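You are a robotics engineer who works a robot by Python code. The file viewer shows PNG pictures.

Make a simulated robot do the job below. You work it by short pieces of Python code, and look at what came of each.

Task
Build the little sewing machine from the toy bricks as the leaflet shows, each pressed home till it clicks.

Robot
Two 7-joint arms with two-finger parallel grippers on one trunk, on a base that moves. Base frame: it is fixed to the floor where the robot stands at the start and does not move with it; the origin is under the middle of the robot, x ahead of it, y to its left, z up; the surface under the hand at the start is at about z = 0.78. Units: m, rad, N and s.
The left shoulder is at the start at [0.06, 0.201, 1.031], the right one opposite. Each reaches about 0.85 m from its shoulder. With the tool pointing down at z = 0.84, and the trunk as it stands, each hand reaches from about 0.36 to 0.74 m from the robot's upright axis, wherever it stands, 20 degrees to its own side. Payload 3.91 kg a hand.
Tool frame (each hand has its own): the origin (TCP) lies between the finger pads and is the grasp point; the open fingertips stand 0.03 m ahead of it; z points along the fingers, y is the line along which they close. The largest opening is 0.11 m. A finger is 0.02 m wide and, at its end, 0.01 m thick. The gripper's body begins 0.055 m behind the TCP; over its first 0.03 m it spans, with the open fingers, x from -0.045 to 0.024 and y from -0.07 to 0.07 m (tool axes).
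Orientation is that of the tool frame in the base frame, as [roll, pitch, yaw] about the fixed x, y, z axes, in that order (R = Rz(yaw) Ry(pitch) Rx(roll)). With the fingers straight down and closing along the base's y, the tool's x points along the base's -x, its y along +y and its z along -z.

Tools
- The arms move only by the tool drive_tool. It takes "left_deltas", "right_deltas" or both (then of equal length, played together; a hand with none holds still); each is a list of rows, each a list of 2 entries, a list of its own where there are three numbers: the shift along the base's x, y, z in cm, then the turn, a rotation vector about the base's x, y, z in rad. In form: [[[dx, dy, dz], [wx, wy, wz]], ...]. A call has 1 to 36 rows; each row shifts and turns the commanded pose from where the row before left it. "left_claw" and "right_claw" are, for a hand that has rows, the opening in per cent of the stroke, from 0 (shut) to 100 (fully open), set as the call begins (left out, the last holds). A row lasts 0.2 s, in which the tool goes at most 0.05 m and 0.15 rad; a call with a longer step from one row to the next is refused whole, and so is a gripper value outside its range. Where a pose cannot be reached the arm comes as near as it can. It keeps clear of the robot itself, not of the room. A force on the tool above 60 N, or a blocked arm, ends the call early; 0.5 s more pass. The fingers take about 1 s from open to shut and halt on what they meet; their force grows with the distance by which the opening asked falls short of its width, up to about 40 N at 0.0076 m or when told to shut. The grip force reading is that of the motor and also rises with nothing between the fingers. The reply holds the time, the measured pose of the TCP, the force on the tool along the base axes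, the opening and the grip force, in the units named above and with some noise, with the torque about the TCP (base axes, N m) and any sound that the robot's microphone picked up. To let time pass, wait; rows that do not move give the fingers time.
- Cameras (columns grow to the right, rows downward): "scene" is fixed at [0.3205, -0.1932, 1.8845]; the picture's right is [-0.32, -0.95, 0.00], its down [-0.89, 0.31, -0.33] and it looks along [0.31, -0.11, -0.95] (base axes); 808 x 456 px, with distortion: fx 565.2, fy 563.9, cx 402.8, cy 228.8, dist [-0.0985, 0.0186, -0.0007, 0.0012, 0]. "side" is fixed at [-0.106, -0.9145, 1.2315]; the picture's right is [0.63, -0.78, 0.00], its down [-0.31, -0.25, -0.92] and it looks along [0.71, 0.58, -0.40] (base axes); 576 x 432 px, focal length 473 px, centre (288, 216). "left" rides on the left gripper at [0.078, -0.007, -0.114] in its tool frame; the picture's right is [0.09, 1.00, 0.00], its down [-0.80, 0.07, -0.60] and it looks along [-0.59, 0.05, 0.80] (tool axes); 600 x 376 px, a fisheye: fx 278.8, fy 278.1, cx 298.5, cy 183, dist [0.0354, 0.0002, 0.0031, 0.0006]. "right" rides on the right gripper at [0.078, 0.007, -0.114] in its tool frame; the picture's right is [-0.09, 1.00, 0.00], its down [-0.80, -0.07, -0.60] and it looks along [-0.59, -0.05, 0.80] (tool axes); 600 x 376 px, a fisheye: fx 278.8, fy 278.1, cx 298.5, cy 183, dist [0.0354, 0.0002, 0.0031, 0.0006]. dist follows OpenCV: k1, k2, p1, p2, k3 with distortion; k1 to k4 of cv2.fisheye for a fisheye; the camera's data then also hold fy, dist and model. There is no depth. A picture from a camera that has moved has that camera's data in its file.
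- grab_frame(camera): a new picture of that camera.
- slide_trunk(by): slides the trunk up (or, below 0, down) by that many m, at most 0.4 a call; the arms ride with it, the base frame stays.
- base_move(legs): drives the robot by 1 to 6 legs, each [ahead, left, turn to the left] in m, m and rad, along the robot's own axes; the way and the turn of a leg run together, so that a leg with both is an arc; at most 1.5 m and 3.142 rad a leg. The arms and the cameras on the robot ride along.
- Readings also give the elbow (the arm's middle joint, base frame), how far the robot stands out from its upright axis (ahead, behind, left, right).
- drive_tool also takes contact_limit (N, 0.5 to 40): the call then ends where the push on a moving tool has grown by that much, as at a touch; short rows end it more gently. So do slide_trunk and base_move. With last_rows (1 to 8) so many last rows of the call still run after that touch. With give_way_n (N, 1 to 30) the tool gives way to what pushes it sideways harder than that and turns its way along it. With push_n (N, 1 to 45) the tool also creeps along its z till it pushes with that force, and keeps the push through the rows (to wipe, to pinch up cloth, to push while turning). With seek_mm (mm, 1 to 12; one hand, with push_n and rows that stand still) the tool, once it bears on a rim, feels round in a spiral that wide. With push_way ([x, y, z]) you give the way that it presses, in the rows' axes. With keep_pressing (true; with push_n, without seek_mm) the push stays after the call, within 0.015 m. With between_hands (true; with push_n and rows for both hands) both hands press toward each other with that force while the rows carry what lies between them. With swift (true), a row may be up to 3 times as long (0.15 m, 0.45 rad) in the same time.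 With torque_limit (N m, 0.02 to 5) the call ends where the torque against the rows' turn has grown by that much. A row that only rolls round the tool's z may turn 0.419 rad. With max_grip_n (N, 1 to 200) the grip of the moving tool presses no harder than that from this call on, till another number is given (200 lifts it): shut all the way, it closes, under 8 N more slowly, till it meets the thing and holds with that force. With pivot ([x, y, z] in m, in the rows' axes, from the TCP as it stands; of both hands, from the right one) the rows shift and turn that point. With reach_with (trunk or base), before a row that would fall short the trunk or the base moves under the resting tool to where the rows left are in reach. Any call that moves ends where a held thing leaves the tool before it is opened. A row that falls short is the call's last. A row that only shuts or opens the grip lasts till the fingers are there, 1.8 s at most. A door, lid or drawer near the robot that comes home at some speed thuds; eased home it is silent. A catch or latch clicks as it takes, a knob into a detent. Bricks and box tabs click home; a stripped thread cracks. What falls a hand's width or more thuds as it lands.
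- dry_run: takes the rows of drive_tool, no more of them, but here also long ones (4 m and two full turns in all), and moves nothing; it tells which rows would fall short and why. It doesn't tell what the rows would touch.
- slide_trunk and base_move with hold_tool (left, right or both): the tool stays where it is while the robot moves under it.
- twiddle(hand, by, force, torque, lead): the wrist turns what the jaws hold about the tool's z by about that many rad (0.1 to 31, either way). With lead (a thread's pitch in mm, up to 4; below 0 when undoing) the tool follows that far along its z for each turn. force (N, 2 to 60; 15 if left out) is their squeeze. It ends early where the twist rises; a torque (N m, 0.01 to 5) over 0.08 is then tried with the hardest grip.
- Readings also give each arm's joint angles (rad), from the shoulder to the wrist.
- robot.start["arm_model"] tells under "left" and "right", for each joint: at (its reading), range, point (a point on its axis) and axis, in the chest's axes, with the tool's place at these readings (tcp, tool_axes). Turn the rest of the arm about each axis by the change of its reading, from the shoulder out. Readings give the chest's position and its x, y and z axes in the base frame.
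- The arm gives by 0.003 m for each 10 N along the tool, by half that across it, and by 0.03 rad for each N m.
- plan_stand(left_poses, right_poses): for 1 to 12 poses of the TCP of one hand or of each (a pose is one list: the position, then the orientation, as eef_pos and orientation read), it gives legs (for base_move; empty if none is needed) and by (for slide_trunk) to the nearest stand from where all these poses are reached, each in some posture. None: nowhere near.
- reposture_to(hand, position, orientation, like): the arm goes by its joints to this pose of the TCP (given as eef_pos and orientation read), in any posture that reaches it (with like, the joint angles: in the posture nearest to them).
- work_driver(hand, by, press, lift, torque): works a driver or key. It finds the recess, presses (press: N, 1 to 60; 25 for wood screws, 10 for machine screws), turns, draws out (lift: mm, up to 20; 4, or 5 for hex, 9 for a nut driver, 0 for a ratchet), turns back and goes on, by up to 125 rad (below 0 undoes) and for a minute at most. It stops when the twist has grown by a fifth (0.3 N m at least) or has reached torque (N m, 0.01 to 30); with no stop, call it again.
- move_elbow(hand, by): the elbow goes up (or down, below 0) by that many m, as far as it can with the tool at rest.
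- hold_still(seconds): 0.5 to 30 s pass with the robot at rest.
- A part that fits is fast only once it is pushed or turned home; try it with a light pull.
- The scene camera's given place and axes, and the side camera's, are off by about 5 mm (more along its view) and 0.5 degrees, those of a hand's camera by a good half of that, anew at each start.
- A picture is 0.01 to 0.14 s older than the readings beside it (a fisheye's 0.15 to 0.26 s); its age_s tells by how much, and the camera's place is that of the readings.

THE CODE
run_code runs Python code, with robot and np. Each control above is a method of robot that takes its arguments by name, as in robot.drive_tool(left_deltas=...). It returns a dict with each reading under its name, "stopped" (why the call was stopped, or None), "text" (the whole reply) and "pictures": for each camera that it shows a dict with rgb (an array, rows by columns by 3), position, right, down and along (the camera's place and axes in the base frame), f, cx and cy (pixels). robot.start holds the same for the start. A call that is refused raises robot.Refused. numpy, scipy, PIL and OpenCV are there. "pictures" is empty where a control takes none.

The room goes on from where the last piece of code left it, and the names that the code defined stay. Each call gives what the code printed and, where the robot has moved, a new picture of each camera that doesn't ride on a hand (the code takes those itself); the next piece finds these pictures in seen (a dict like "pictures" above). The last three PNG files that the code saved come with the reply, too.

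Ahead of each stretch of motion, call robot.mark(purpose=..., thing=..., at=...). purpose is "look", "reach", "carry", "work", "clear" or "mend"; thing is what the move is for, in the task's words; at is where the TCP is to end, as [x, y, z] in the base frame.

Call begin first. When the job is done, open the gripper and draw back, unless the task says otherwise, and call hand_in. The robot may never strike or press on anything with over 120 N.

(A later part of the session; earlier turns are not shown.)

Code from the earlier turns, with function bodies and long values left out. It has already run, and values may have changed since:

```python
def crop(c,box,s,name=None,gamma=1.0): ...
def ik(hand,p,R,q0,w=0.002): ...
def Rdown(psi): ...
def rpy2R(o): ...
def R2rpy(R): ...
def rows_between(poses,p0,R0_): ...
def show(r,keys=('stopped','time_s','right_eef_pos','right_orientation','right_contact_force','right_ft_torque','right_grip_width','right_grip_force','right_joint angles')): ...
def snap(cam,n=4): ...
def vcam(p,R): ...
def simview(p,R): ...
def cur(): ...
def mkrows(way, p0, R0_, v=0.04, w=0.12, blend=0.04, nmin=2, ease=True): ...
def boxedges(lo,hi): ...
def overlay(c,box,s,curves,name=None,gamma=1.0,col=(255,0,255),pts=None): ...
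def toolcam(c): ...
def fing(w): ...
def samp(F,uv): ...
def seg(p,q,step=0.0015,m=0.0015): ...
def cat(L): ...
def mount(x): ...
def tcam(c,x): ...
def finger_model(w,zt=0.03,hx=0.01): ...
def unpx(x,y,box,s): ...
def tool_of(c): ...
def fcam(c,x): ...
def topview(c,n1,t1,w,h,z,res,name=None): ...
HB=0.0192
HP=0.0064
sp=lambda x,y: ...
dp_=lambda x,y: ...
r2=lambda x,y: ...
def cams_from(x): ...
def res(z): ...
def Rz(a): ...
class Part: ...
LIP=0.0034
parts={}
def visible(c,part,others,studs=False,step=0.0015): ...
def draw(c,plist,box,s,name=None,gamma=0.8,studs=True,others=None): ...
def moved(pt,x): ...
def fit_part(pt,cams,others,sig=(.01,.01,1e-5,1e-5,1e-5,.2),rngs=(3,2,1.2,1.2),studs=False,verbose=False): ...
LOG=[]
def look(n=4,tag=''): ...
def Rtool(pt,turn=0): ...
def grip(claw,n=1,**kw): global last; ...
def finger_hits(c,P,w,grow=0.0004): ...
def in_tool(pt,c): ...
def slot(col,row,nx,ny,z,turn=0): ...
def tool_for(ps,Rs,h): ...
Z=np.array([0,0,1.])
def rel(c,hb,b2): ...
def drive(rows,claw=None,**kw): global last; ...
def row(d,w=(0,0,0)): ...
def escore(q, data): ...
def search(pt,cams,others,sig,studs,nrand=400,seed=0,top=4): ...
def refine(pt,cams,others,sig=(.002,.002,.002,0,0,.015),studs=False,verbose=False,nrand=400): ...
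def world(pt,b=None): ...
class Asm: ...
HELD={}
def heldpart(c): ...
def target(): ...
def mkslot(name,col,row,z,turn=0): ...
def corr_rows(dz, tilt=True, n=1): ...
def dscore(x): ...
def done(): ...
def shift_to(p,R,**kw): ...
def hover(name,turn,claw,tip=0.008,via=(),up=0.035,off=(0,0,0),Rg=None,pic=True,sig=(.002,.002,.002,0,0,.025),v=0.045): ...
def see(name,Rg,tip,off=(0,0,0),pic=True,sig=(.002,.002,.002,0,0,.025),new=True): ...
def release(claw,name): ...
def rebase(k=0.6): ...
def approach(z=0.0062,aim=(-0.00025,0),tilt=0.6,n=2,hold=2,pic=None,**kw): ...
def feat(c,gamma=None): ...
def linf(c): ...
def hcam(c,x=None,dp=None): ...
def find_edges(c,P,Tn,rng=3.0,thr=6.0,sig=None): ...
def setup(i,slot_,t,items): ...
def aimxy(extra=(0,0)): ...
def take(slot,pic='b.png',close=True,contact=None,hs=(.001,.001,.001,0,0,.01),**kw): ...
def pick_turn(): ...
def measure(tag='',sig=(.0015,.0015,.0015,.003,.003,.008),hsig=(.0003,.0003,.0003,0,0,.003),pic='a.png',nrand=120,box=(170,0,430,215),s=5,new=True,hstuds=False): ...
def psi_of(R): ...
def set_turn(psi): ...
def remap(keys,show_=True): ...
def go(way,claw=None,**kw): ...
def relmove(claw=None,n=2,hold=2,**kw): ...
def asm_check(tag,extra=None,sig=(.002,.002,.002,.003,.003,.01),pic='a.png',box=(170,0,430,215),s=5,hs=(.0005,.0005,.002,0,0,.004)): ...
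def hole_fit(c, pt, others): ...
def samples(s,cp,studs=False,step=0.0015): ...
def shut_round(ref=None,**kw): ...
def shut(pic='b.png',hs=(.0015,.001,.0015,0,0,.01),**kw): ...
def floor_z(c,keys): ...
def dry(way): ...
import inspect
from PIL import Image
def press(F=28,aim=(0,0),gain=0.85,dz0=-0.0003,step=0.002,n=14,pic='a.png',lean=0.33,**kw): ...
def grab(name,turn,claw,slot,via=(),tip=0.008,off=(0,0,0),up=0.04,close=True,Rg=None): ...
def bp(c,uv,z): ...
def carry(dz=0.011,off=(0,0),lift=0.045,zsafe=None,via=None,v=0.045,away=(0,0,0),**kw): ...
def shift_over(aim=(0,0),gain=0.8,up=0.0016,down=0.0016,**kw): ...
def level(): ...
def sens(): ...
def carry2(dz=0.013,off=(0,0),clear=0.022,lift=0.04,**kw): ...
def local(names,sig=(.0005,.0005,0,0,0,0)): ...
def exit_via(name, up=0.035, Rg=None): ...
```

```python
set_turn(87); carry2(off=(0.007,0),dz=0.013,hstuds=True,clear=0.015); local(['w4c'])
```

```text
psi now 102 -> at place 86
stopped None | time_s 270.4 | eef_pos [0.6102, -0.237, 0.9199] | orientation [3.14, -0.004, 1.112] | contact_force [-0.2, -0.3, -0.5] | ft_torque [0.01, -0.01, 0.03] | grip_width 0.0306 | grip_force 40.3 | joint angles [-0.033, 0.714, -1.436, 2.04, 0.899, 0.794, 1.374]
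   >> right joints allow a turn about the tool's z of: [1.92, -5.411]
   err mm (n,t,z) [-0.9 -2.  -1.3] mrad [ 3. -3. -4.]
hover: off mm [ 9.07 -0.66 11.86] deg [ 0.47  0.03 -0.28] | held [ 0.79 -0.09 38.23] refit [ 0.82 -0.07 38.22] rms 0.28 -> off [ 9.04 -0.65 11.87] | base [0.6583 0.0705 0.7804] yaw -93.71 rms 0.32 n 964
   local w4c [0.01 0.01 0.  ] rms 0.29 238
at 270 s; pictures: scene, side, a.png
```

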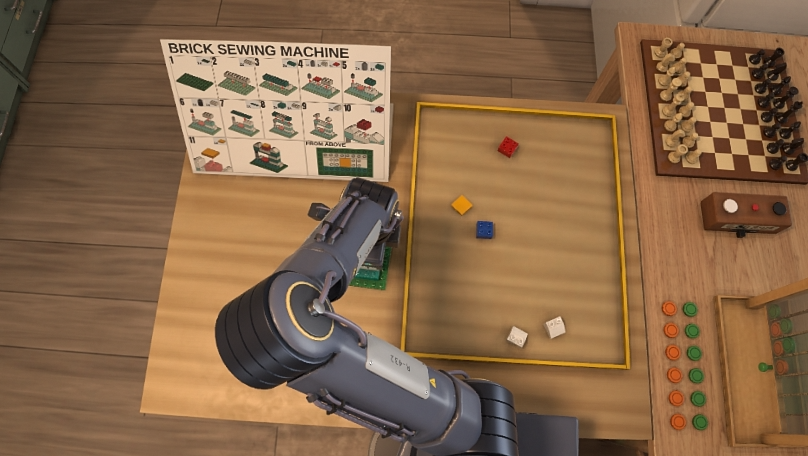

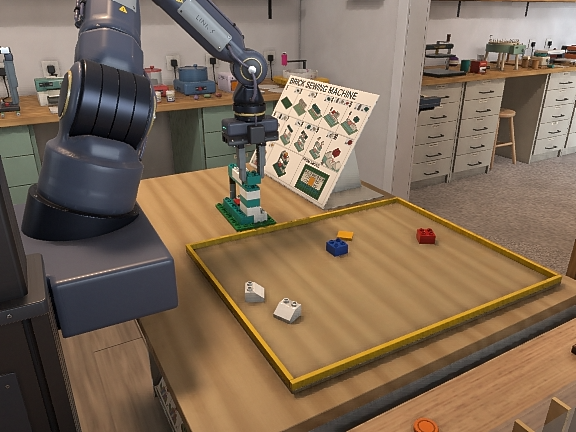

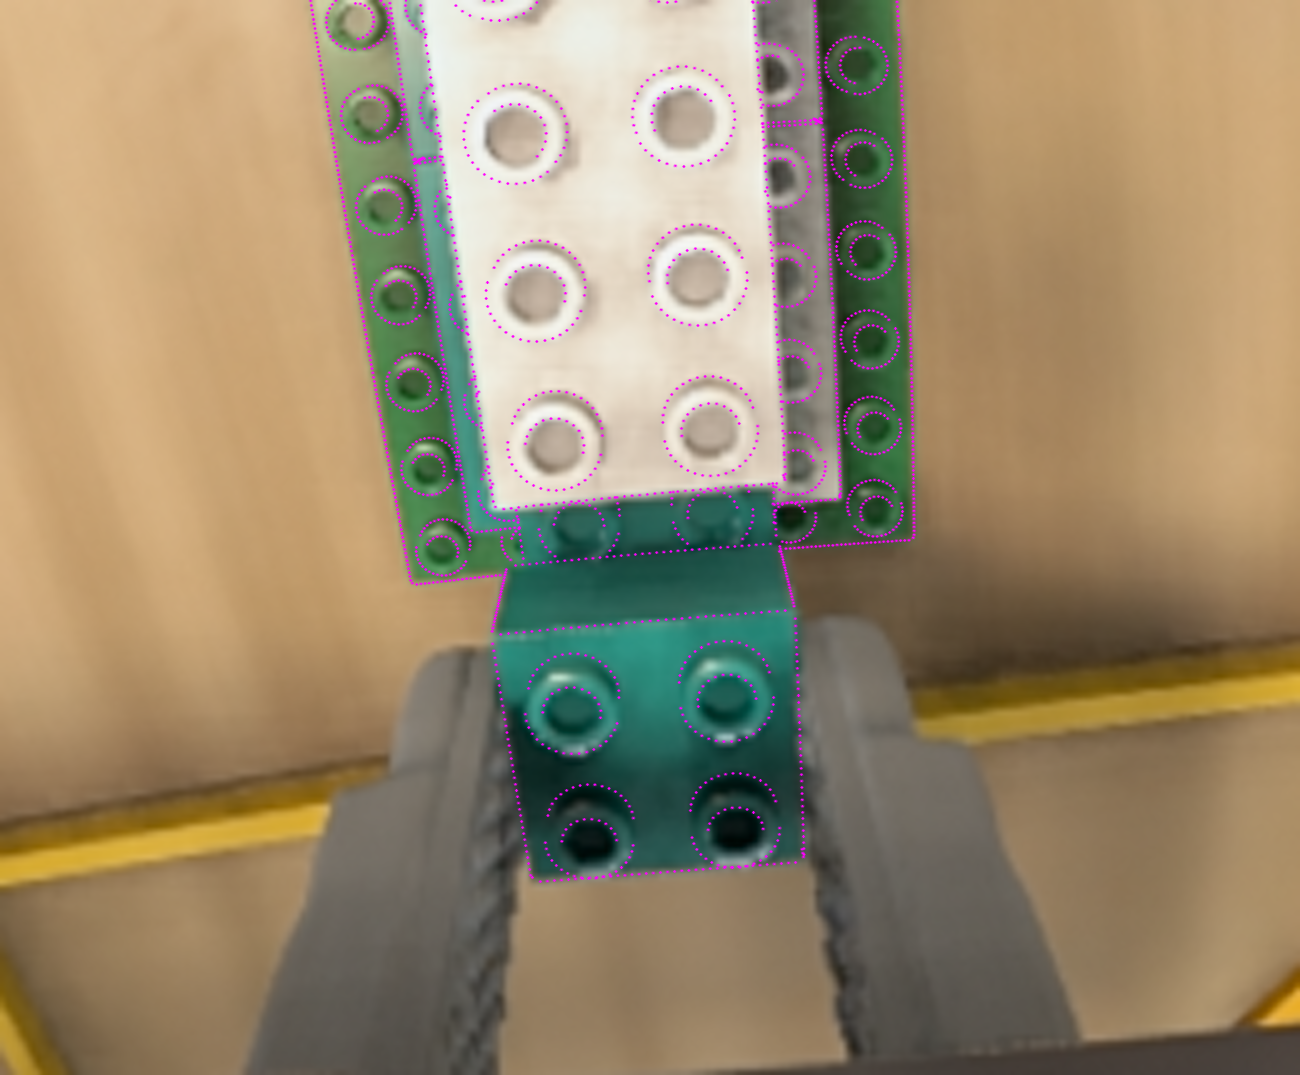

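```python
HELD['e'][1]*=0.7; HELD['w'][2]*=0.7
approach(z=0.0075,aim=(0.0013,0),hstuds=True,tilt=0.4); local(['w4c'])
```

```text
stopped None | time_s 271.3 | eef_pos [0.6138, -0.2286, 0.9175] | orientation [-3.141, -0.001, 1.121] | contact_force [-0.7, 0.2, -0.9] | ft_torque [-0.05, -0.01, -0.01] | grip_width 0.0306 | grip_force 40.0 | joint angles [-0.031, 0.733, -1.417, 2.023, 0.906, 0.796, 1.389]
   >> right joints allow a turn about the tool's z of: [1.745, -5.411]
   moved mm [ 0.1  9.1 -2.4]
near: off mm [ 0.43 -1.08  8.38] deg [ 0.45 -0.1   0.24] | held [ 0.79 -0.09 38.23] refit [ 0.91 -0.05 38.06] rms 0.30 -> off [ 0.3  -1.05  8.56] | base [0.658  0.0708 0.7814] yaw -93.72 rms 0.31 n 998
   local w4c [-0.    0.01  0.  ] rms 0.32 286
at 271 s; pictures: scene, side
```

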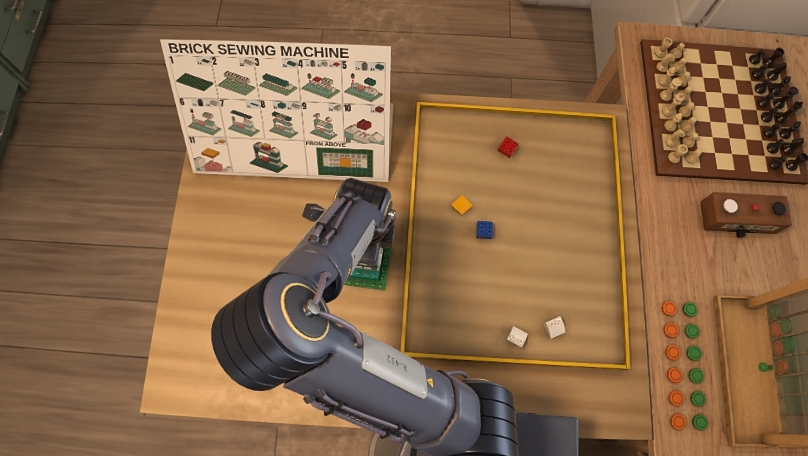

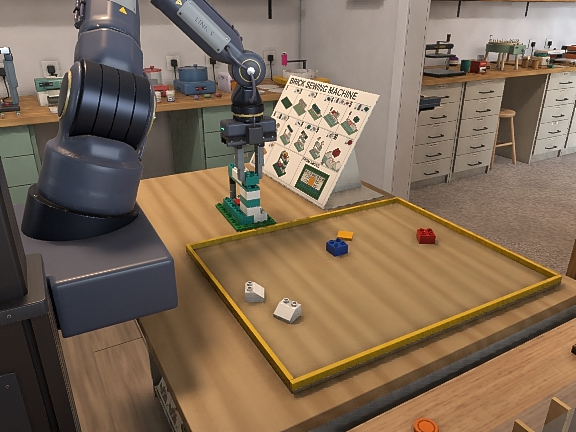

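```python
HELD['e'][:2]=np.array([0.0001,-0.0007]); HELD['w'][2]*=0.5
approach(z=0.0053,aim=(0,0),hstuds=True,tilt=0,n=1)
```

```text
stopped None | time_s 272.0 | eef_pos [0.6153, -0.2278, 0.9129] | orientation [3.141, -0.001, 1.121] | contact_force [0.0, -0.8, -0.5] | ft_torque [-0.02, 0.0, 0.02] | grip_width 0.0306 | grip_force 40.2 | joint angles [-0.019, 0.737, -1.405, 2.021, 0.913, 0.791, 1.382]
   >> right joints allow a turn about the tool's z of: [1.745, -5.411]
   moved mm [ 1.1  1.3 -4.6]
near: off mm [0.13 0.11 5.53] deg [ 0.46 -0.03  0.25] | held [ 0.79 -0.09 38.23] refit [ 0.84 -0.08 38.17] rms 0.29 -> off [0.08 0.12 5.59] | base [0.658  0.0718 0.7796] yaw -93.73 rms 0.30 n 1012
at 272 s; pictures: scene, side
```

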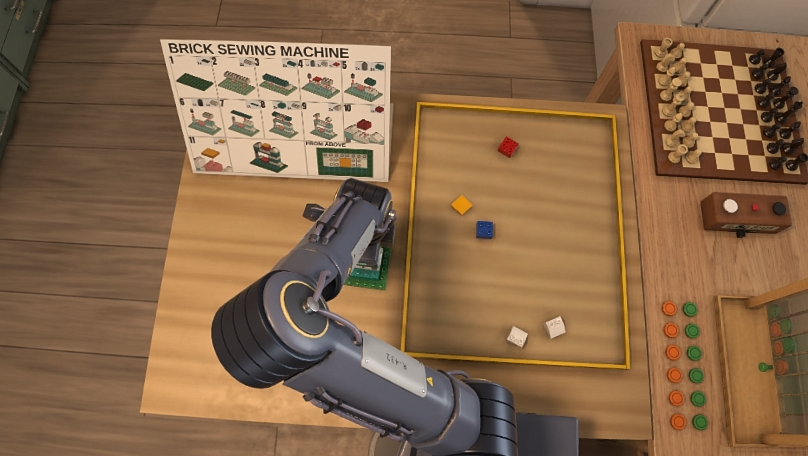

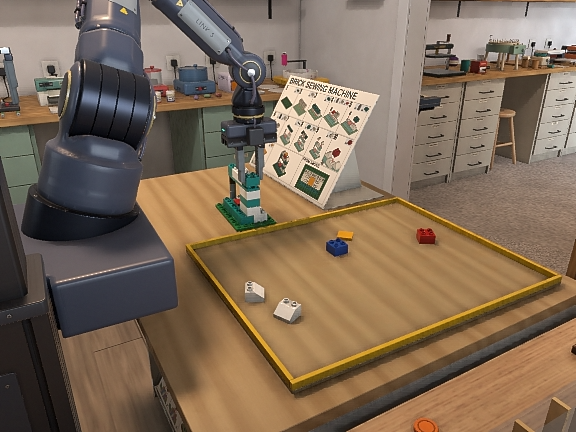

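```python
HELD['w'][:]=0
press(F=29,gain=0.0,hstuds=True)
```

```text
commanded [-0. -0.]
stopped stopped in row 9 (right hand): the force on the tool changed by as much as was asked; the commanded pose now lies on the row's line, as far along as the tool got | time_s 274.3 | eef_pos [0.6171, -0.23, 0.913] | orientation [-3.138, -0.002, 1.119] | contact_force [0.6, -0.7, 4.1] | ft_torque [-0.04, 0.03, -0.03] | grip_width 0.0306 | grip_force 40.0 | joint angles [-0.003, 0.737, -1.393, 2.011, 0.909, 0.798, 1.386]
   >> right joints allow a turn about the tool's z of: [1.745, -6.109]
   >> stopped in row 9 (right hand): the force on the tool changed by as much as was asked; the commanded pose now lies on the row's line, as far along as the tool got
   moved mm [ 2.5 -1.4  0.1]
pressed: off mm [-0.3   0.86  4.07] deg [ 0.01 -0.12 -0.11] | held [ 0.79 -0.09 38.23] refit [ 0.77 -0.   38.14] rms 0.30 -> off [-0.29  0.94  4.16] | base [0.6598 0.0703 0.7813] yaw -93.49 rms 0.30 n 992
NO CLICK
at 274 s; pictures: scene, side, a.png
```

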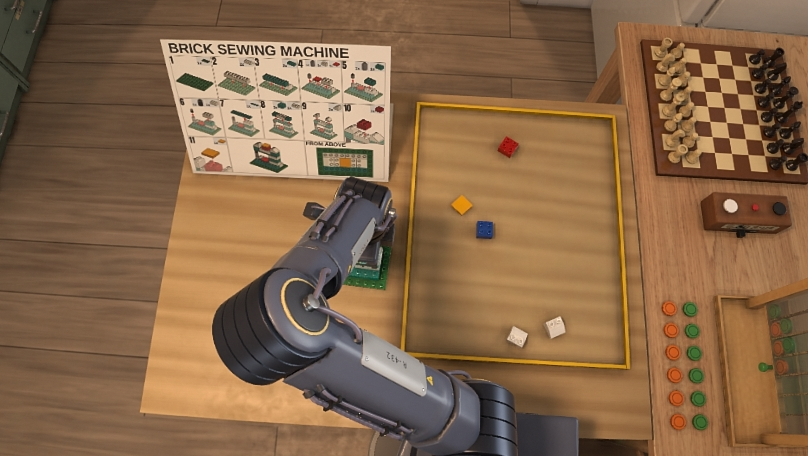

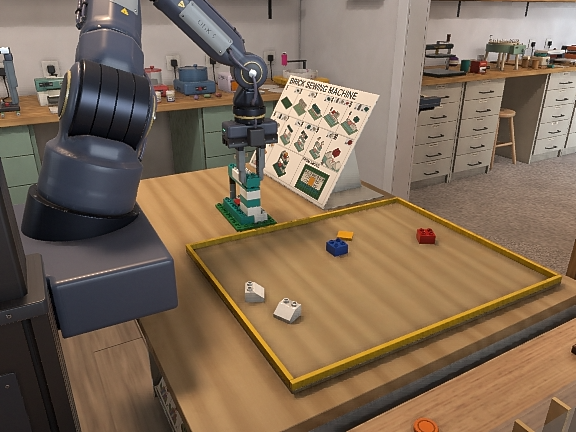

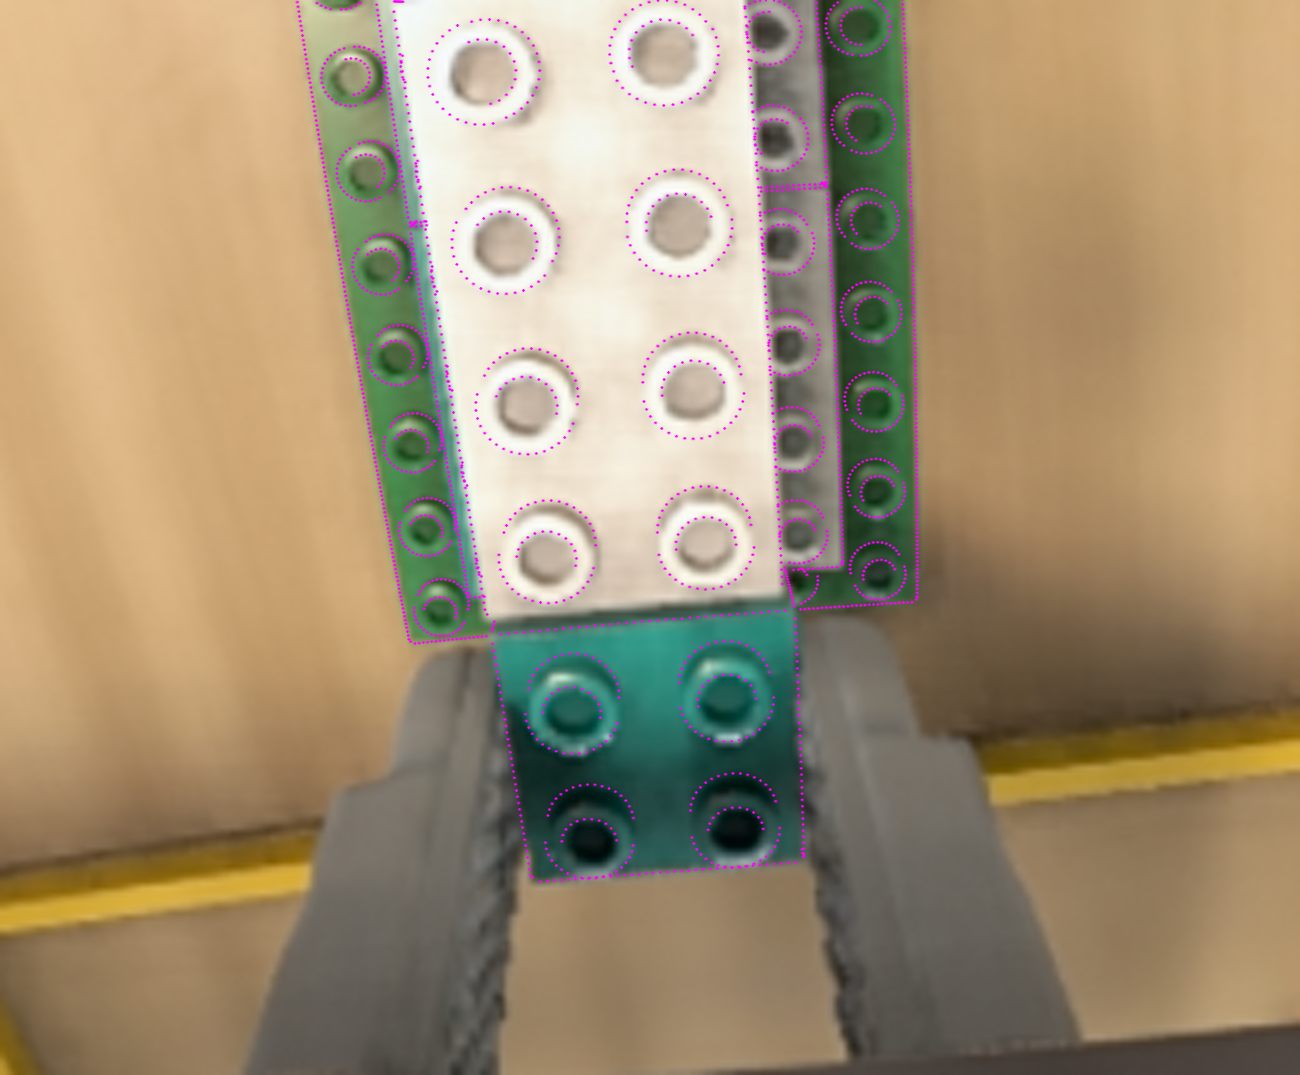

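```python
HELD['w'][:]=0
shift_over(aim=(0.0,-0.0001),hstuds=True,up=0.002,down=0.0012,pic=None,gain=0.85)
```

```text
stopped None | time_s 275.3 | eef_pos [0.6156, -0.2288, 0.9121] | orientation [-3.136, -0.003, 1.122] | contact_force [0.2, 0.4, -0.3] | ft_torque [-0.01, -0.05, -0.01] | grip_width 0.0306 | grip_force 40.2 | joint angles [-0.007, 0.735, -1.395, 2.016, 0.909, 0.794, 1.384]
   >> right joints allow a turn about the tool's z of: [1.745, -6.109]
   moved mm [-1.8  0.5 -0.9]
shifted: off mm [ 0.28 -0.19  4.  ] deg [ 0.1  -0.09 -0.08] | held [ 0.79 -0.09 38.23] refit [ 0.72 -0.02 38.22] rms 0.29 -> off [ 0.35 -0.13  4.01] | base [0.6585 0.0715 0.7805] yaw -93.35 rms 0.31 n 1008
at 275 s; pictures: scene, side
```

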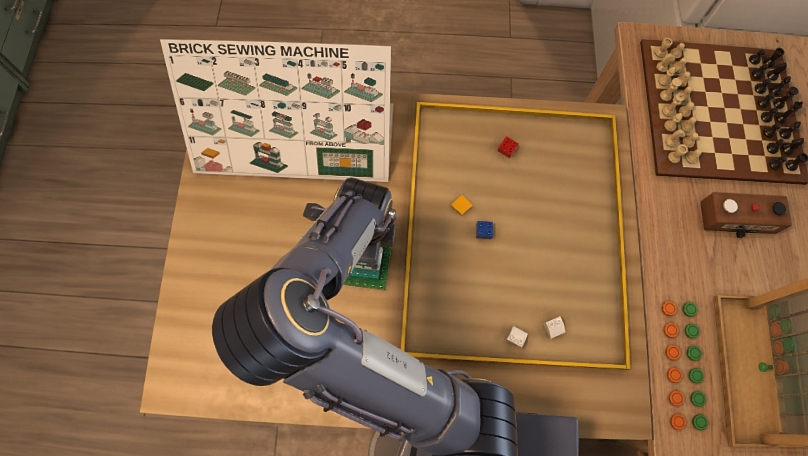

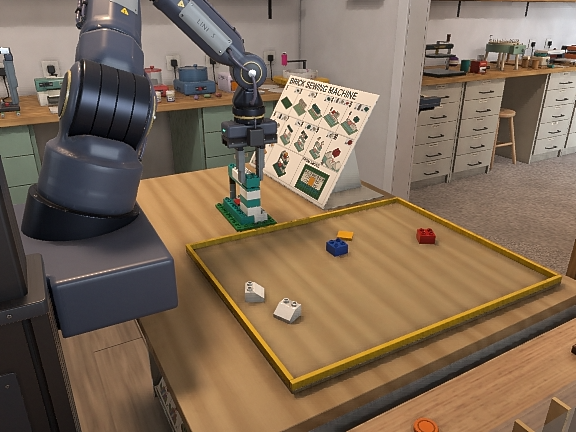

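```python
HELD['w'][:]=0
press(F=29,gain=0.0,hstuds=True)
```

```text
commanded [-0.  0.]
stopped stopped in row 10 (right hand): the force on the tool changed by as much as was asked; the commanded pose now lies on the row's line, as far along as the tool got | time_s 277.9 | eef_pos [0.6157, -0.23, 0.9075] | orientation [3.141, -0.003, 1.12] | contact_force [0.4, 2.9, 3.1] | ft_torque [-0.05, -0.01, 0.0] | grip_width 0.0306 | grip_force 40.0 | joint angles [0.005, 0.738, -1.377, 2.019, 0.92, 0.775, 1.379]
   >> right joints allow a turn about the tool's z of: [1.745, -6.109]
   >> heard: click
   >> stopped in row 10 (right hand): the force on the tool changed by as much as was asked; the commanded pose now lies on the row's line, as far along as the tool got
   moved mm [ 0.5 -1.1 -4.6]
pressed: off mm [-0.05  0.09 -0.07] deg [ 0.55 -0.12  0.05] | held [ 0.79 -0.09 38.23] refit [ 1.34 -0.01 37.35] rms 0.42 -> off [-0.6   0.16  0.81] | base [0.6591 0.0701 0.78  ] yaw -93.60 rms 0.30 n 990
CLICK
at 278 s; pictures: scene, side, a.png
```

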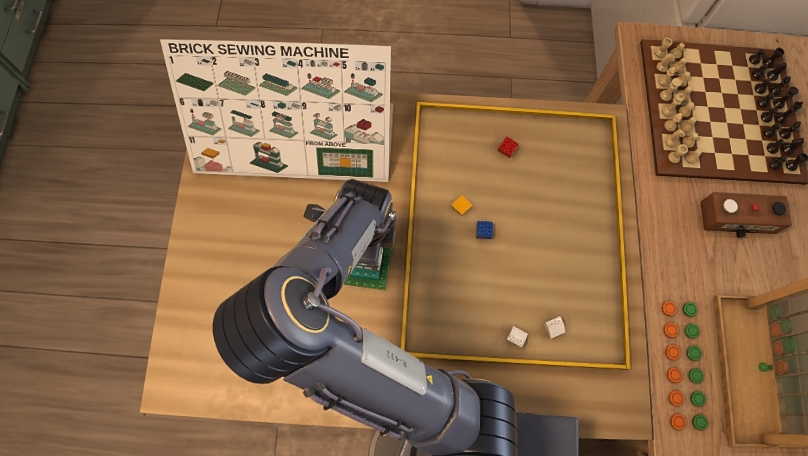

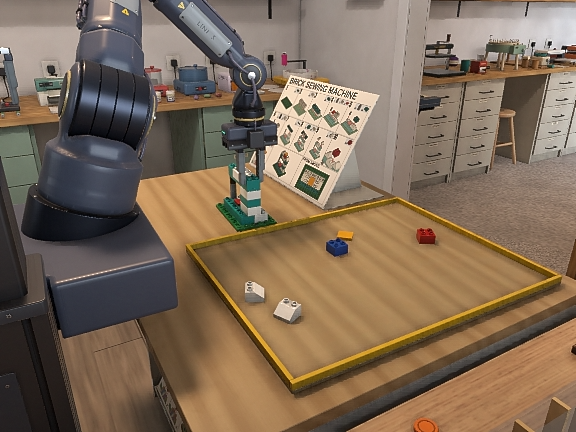

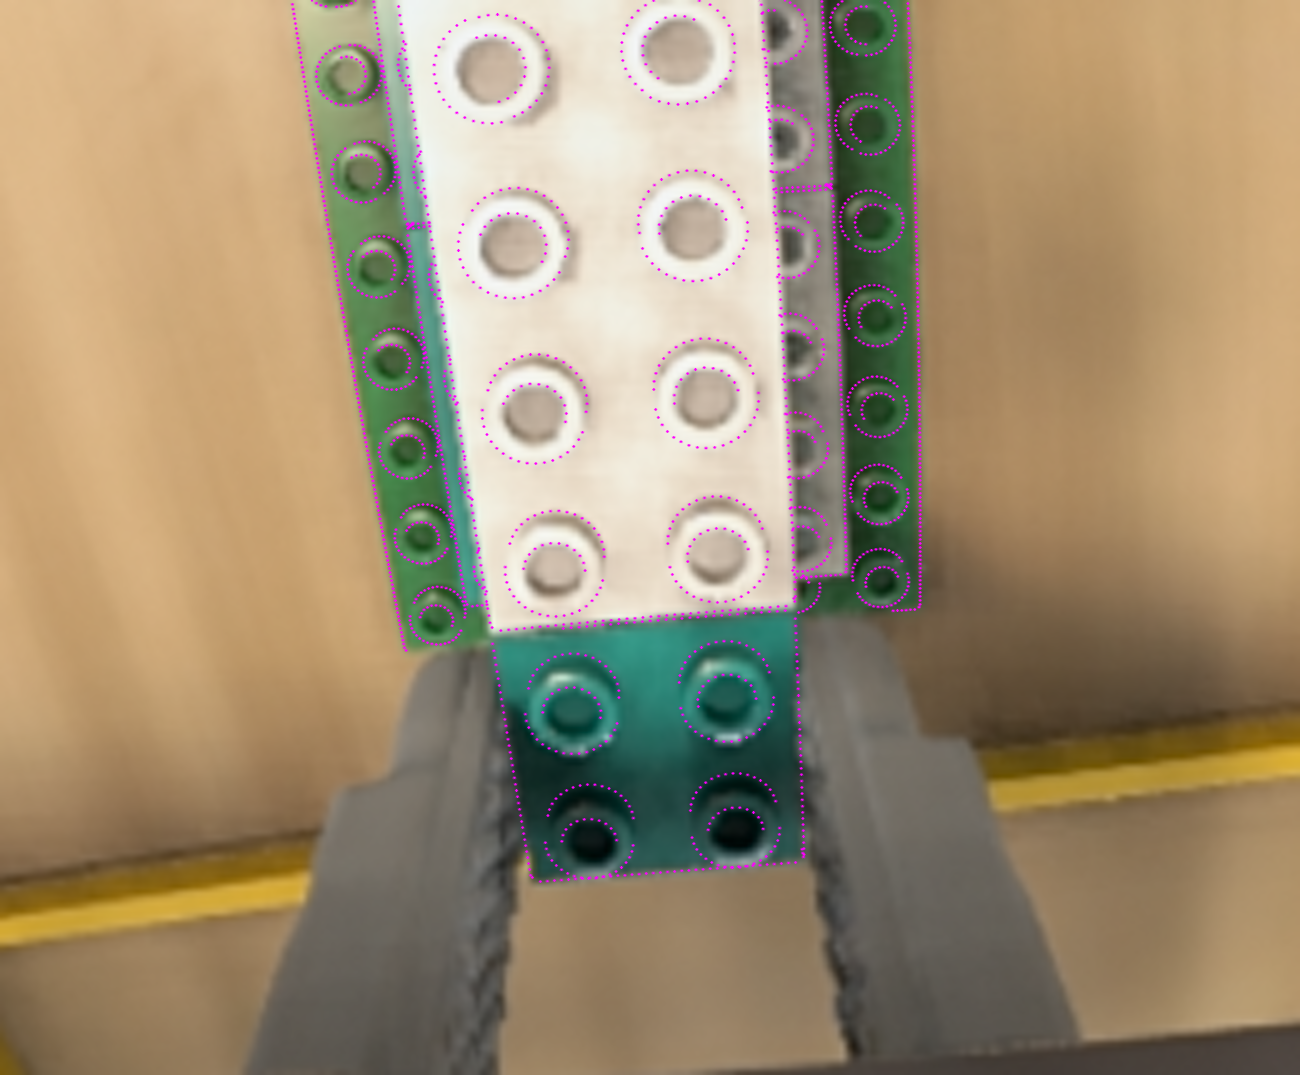

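```python
S=snap('scene',12); crop(S,(160,35,400,185),6,'a.png')
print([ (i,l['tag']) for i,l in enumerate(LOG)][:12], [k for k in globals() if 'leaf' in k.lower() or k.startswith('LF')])
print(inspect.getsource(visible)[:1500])
```

```text
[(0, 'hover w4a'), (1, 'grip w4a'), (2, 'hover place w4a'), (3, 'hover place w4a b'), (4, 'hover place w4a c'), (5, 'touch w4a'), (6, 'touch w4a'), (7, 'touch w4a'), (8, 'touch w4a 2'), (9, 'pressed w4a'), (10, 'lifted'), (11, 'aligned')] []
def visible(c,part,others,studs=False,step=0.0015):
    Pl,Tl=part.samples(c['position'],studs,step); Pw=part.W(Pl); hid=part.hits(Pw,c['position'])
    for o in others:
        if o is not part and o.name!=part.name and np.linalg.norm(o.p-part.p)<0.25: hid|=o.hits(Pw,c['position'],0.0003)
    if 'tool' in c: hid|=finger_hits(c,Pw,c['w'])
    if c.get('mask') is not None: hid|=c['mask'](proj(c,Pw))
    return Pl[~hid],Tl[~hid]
at 278 s; pictures: a.png
```

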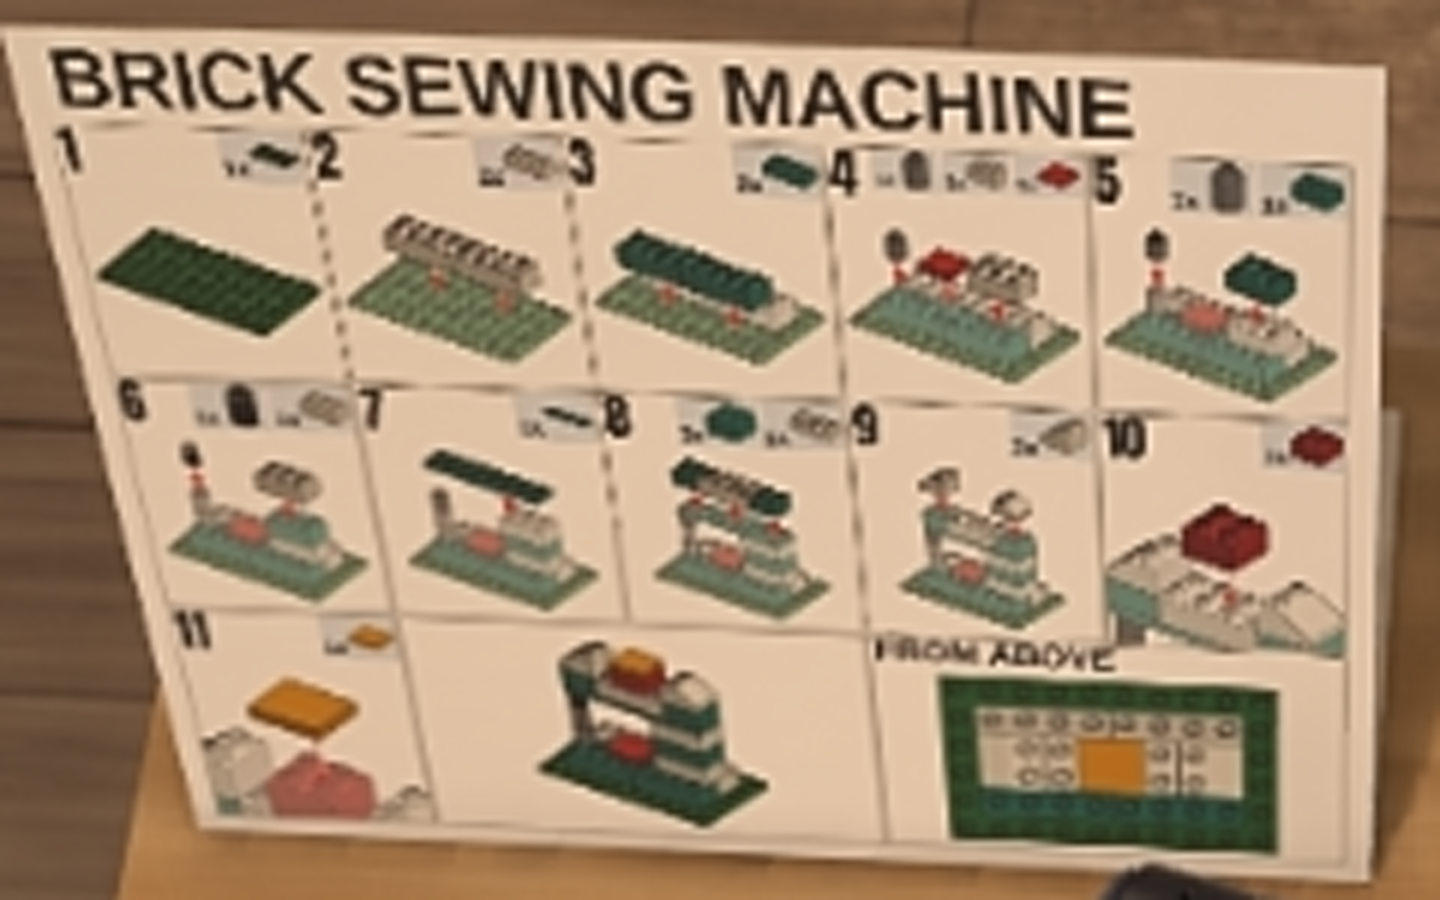

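```python
pt=parts['s1']; Rg=Rtool(pt,0); pg=pt.W(np.array([-0.002,0,0.0055]))+Z*0.03
print(psi_of(Rg),dry(exit_via('s1',0.038,Rg)+[(pg+Z*0.05,Rg),(pg,Rg)]))
release(45,'t2b'); done(); rebase(0.5)
grab('s1',0,45,mkslot('s1',1,2,5*HB+HP,turn=np.pi),via=exit_via('s1',0.038,Rg),up=0.045,tip=0.0055,off=(-0.002,0,0))
c=hcam(LOG[-1]); print(floor_z(c,['s2','w4c'][:1]))
```

```text
-26.97816519430717 every row is in reach
stopped None | time_s 278.6 | eef_pos [0.6137, -0.2299, 0.9074] | orientation [-3.141, -0.003, 1.118] | contact_force [0.7, 0.2, 0.1] | ft_torque [0.0, -0.02, 0.01] | grip_width 0.049 | grip_force 0.0 | joint angles [0.003, 0.738, -1.375, 2.025, 0.923, 0.771, 1.377]
   >> right joints allow a turn about the tool's z of: [1.745, -6.109]
   moved mm [-1.9 -0.7 -0.1]
pick psi -27
stopped None | time_s 282.8 | eef_pos [0.3873, -0.4474, 0.8221] | orientation [-3.141, -0.001, -0.864] | contact_force [0.3, -0.1, 0.2] | ft_torque [0.01, 0.02, -0.02] | grip_width 0.049 | grip_force 0.1 | joint angles [1.234, 0.833, -1.025, 2.456, 1.836, 0.845, 1.457]
   >> right joints allow a turn about the tool's z of: [2.443, -4.712]
   err mm (n,t,z) [ 1.5 -0.2  0.6] mrad [-0. -1. -4.]
stopped None | time_s 284.0 | eef_pos [0.3878, -0.4467, 0.8223] | orientation [-3.141, 0.001, -0.863] | contact_force [0.5, 0.5, 2.4] | ft_torque [0.01, -0.07, 0.0] | grip_width 0.0304 | grip_force 40.4 | joint angles [1.23, 0.831, -1.026, 2.456, 1.831, 0.843, 1.461]
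   >> right joints allow a turn about the tool's z of: [2.443, -4.712]
   moved mm [0.2 0.8 0.2]
held [ 1.9  -0.19 37.17] rms 0.35 145 bottom z 0.7851 | edges only [ 2.02 -0.2  36.83]
s2 floor z 0.7865 rms 0.29 169 [1.3 0.3 0.5]
[np.float64(0.7864934567481218)]
at 284 s; pictures: scene, side, b.png
```

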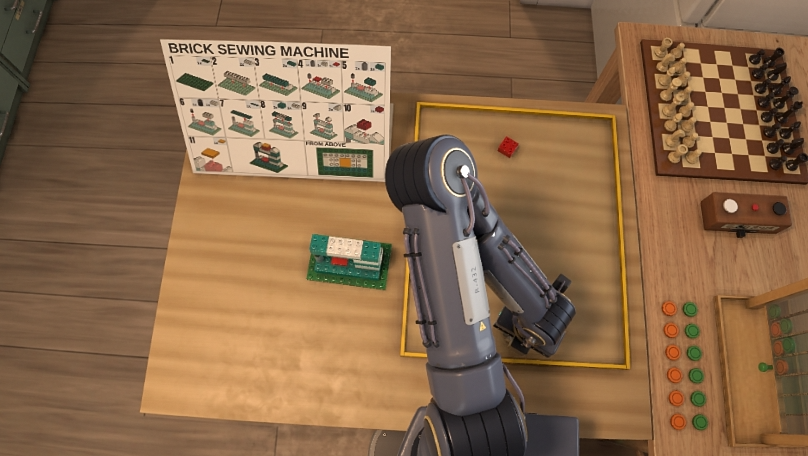

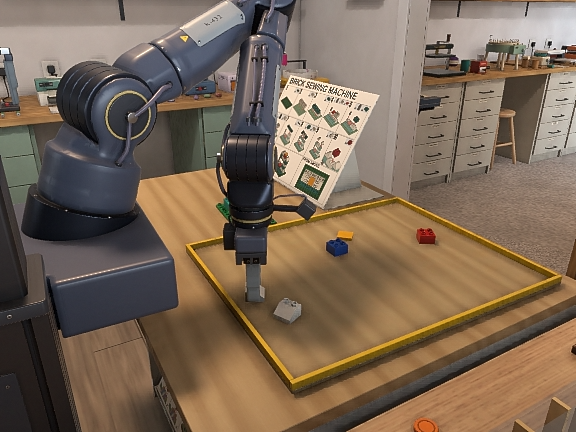

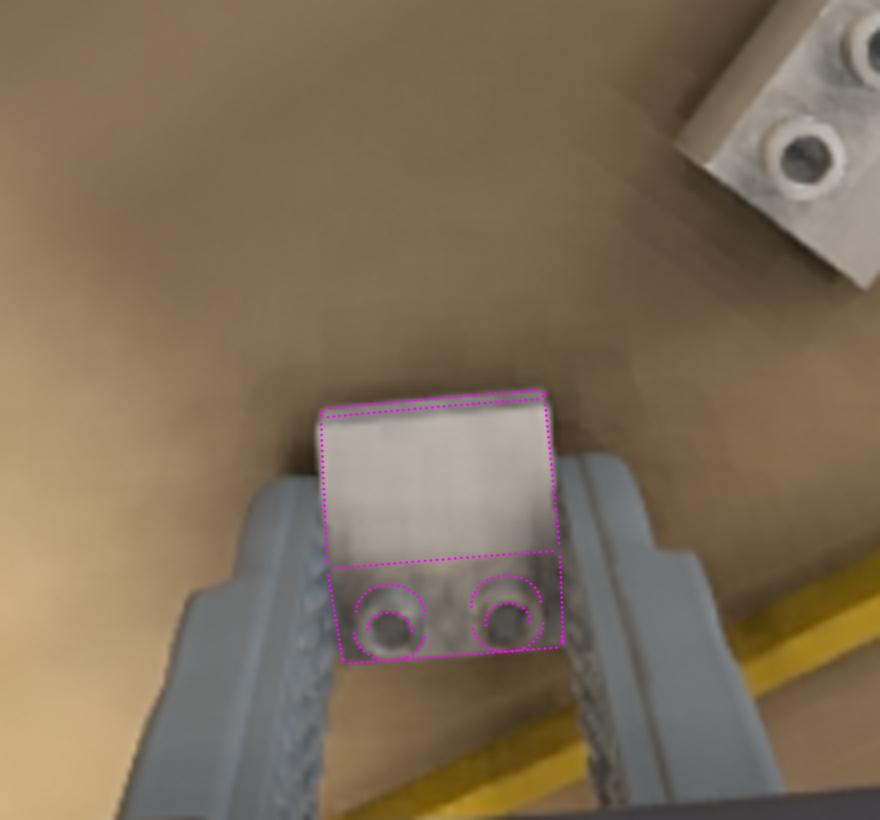

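```python
h=heldpart(c); d=c['position']-h.p; h.p=h.p+d*(0.7859-h.p[2])/d[2]; HELD['t'],HELD['R']=in_tool(h,c); print(HELD['t']*1000)
set_turn(87); carry2(dz=0.013,hstuds=True,clear=0.02,hsig=(.0005,.0003,.0007,0,0,.003))
```

```text
[ 2.2772 -0.1599 36.3978]
psi now -27 -> at place 86
stopped None | time_s 288.1 | eef_pos [0.6554, -0.1437, 0.939] | orientation [3.141, 0.0, 1.118] | contact_force [-0.5, -0.1, -0.4] | ft_torque [0.05, 0.0, 0.01] | grip_width 0.0304 | grip_force 40.1 | joint angles [-0.11, 0.801, -1.36, 1.787, 0.784, 0.922, 1.742]
   >> right joints allow a turn about the tool's z of: [1.571, -5.76]
   err mm (n,t,z) [-1.2  0.   0.8] mrad [-0. -1.  1.]
hover: off mm [-0.77 -1.19 13.18] deg [ 0.48 -0.43  0.13] | held [ 2.28 -0.16 36.4 ] refit [ 2.4  -0.1  36.08] rms 0.41 -> off [-0.9  -1.14 13.49] | base [0.6581 0.0703 0.7803] yaw -93.70 rms 0.36 n 1371
at 288 s; pictures: scene, side, a.png
```

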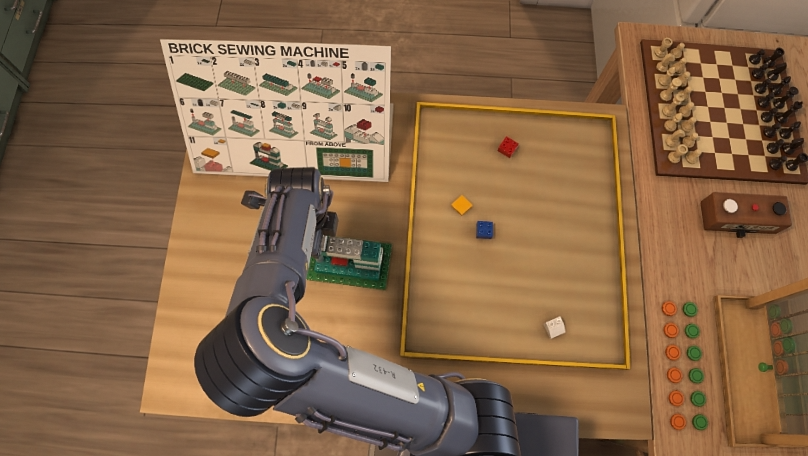

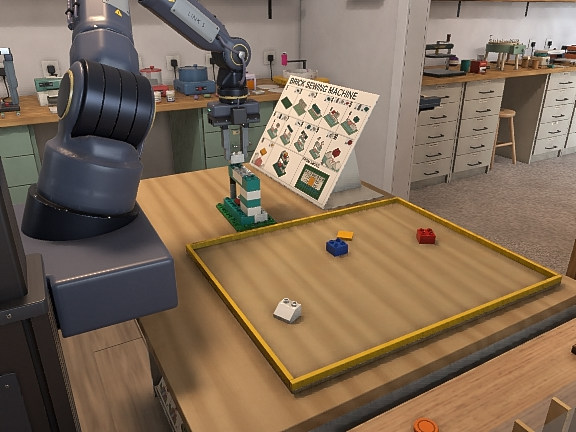

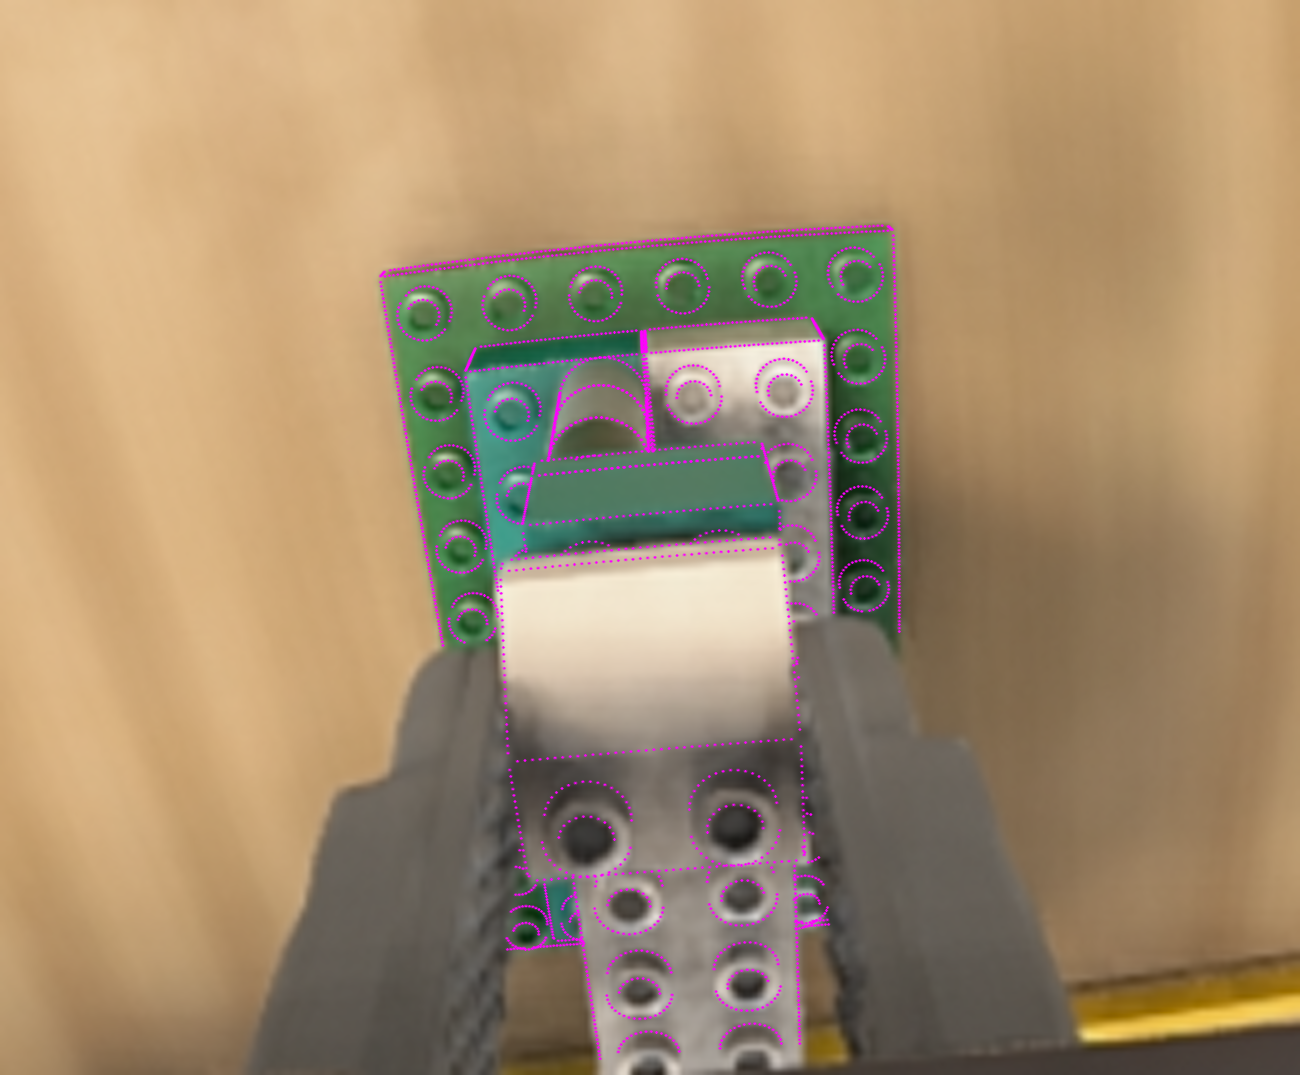

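```python
P_=type(parts['s1'])
print([k for k in P_.__dict__], list(parts['s1'].__dict__))
c=HELD['c']; a1=draw(c,[HELD['h']],(260,95,340,185),9); a2=crop(c,(260,95,340,185),9); Image.fromarray(np.hstack([a1,a2])).save('a.png')
```

```text
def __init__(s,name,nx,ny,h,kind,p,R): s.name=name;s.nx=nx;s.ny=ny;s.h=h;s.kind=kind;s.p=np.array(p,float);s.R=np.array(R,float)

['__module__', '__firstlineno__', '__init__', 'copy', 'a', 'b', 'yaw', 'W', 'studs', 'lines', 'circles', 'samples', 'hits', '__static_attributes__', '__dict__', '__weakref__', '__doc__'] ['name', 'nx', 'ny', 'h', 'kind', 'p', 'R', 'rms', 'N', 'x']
at 288 s; pictures: a.png
```

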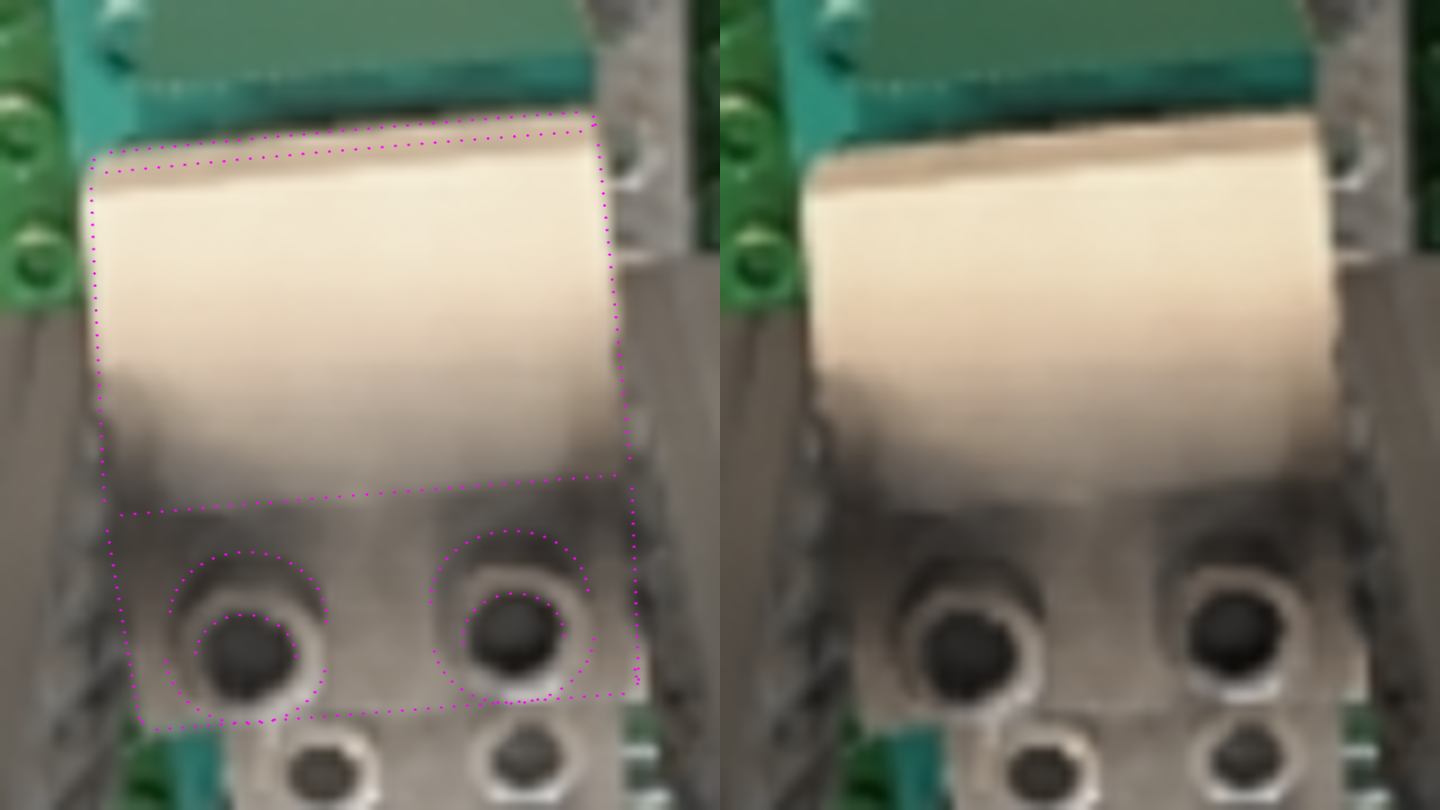

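```python
print(LIP)
cg=hcam([l for l in LOG if l['tag']=='grip'][-1]); c=HELD['c']
for LIP in [0.005,0.0056,0.0064,0.007]:
    out=[]
    for cc in (cg,c):
        h=refine(heldpart(cc),[cc],[],sig=(.0008,.0004,.001,0,0,.004),nrand=80,studs=True); out.append(((in_tool(h,cc)[0]*1000).round(2),round(h.rms,3),h.N))
    print(LIP,out)
```

```text
0.0034
0.005 [(array([ 1.71, -0.18, 37.43]), np.float64(0.414), 165), (array([ 2.1 , -0.13, 36.53]), np.float64(0.435), 181)]
0.0056 [(array([ 1.62, -0.19, 37.57]), np.float64(0.446), 167), (array([ 2.  , -0.15, 36.68]), np.float64(0.43), 182)]
0.0064 [(array([ 1.73, -0.21, 37.43]), np.float64(0.308), 166), (array([ 2.07, -0.13, 36.63]), np.float64(0.313), 181)]
0.007 [(array([ 1.94, -0.18, 37.15]), np.float64(0.296), 164), (array([ 2.35, -0.09, 36.23]), np.float64(0.296), 182)]
at 288 s; pictures: none, as the robot has not moved
```

```python
LIP=0.0065
HELD['t']=np.array([0.00217,-0.00012,0.0365]); HSS=(.0005,.0003,.0007,0,0,.003)
measure('again',new=False,hstuds=True,pic=None,hsig=HSS); HELD['e'][:2]*=0.7
approach(z=0.0075,aim=(0,0),hstuds=True,hsig=HSS,tilt=0.5); local(['t2a','w4c'])
```

```text
again: off mm [-0.67 -1.16 13.07] deg [ 0.48 -0.43  0.14] | held [ 2.17 -0.12 36.5 ] refit [ 2.13 -0.12 36.55] rms 0.31 -> off [-0.62 -1.15 13.02] | base [0.6581 0.0703 0.7803] yaw -93.70 rms 0.36 n 1367
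stopped None | time_s 289.0 | eef_pos [0.6573, -0.1445, 0.9314] | orientation [3.141, 0.0, 1.116] | contact_force [-0.3, 0.0, -0.4] | ft_torque [-0.02, -0.03, 0.0] | grip_width 0.0304 | grip_force 40.0 | joint angles [-0.094, 0.808, -1.344, 1.787, 0.796, 0.909, 1.733]
   >> right joints allow a turn about the tool's z of: [1.571, -5.76]
   moved mm [ 2.1 -0.  -7.6]
near: off mm [-0.45 -0.52  7.39] deg [ 0.48 -0.54  0.12] | held [ 2.17 -0.12 36.5 ] refit [ 2.01 -0.14 36.8 ] rms 0.30 -> off [-0.29 -0.53  7.09] | base [0.6595 0.0707 0.7783] yaw -93.80 rms 0.31 n 1329
   local t2a [0.1  0.05 0.  ] rms 0.24 44
   local w4c [-0.07  0.01 -0.  ] rms 0.28 145
at 289 s; pictures: scene, side
```

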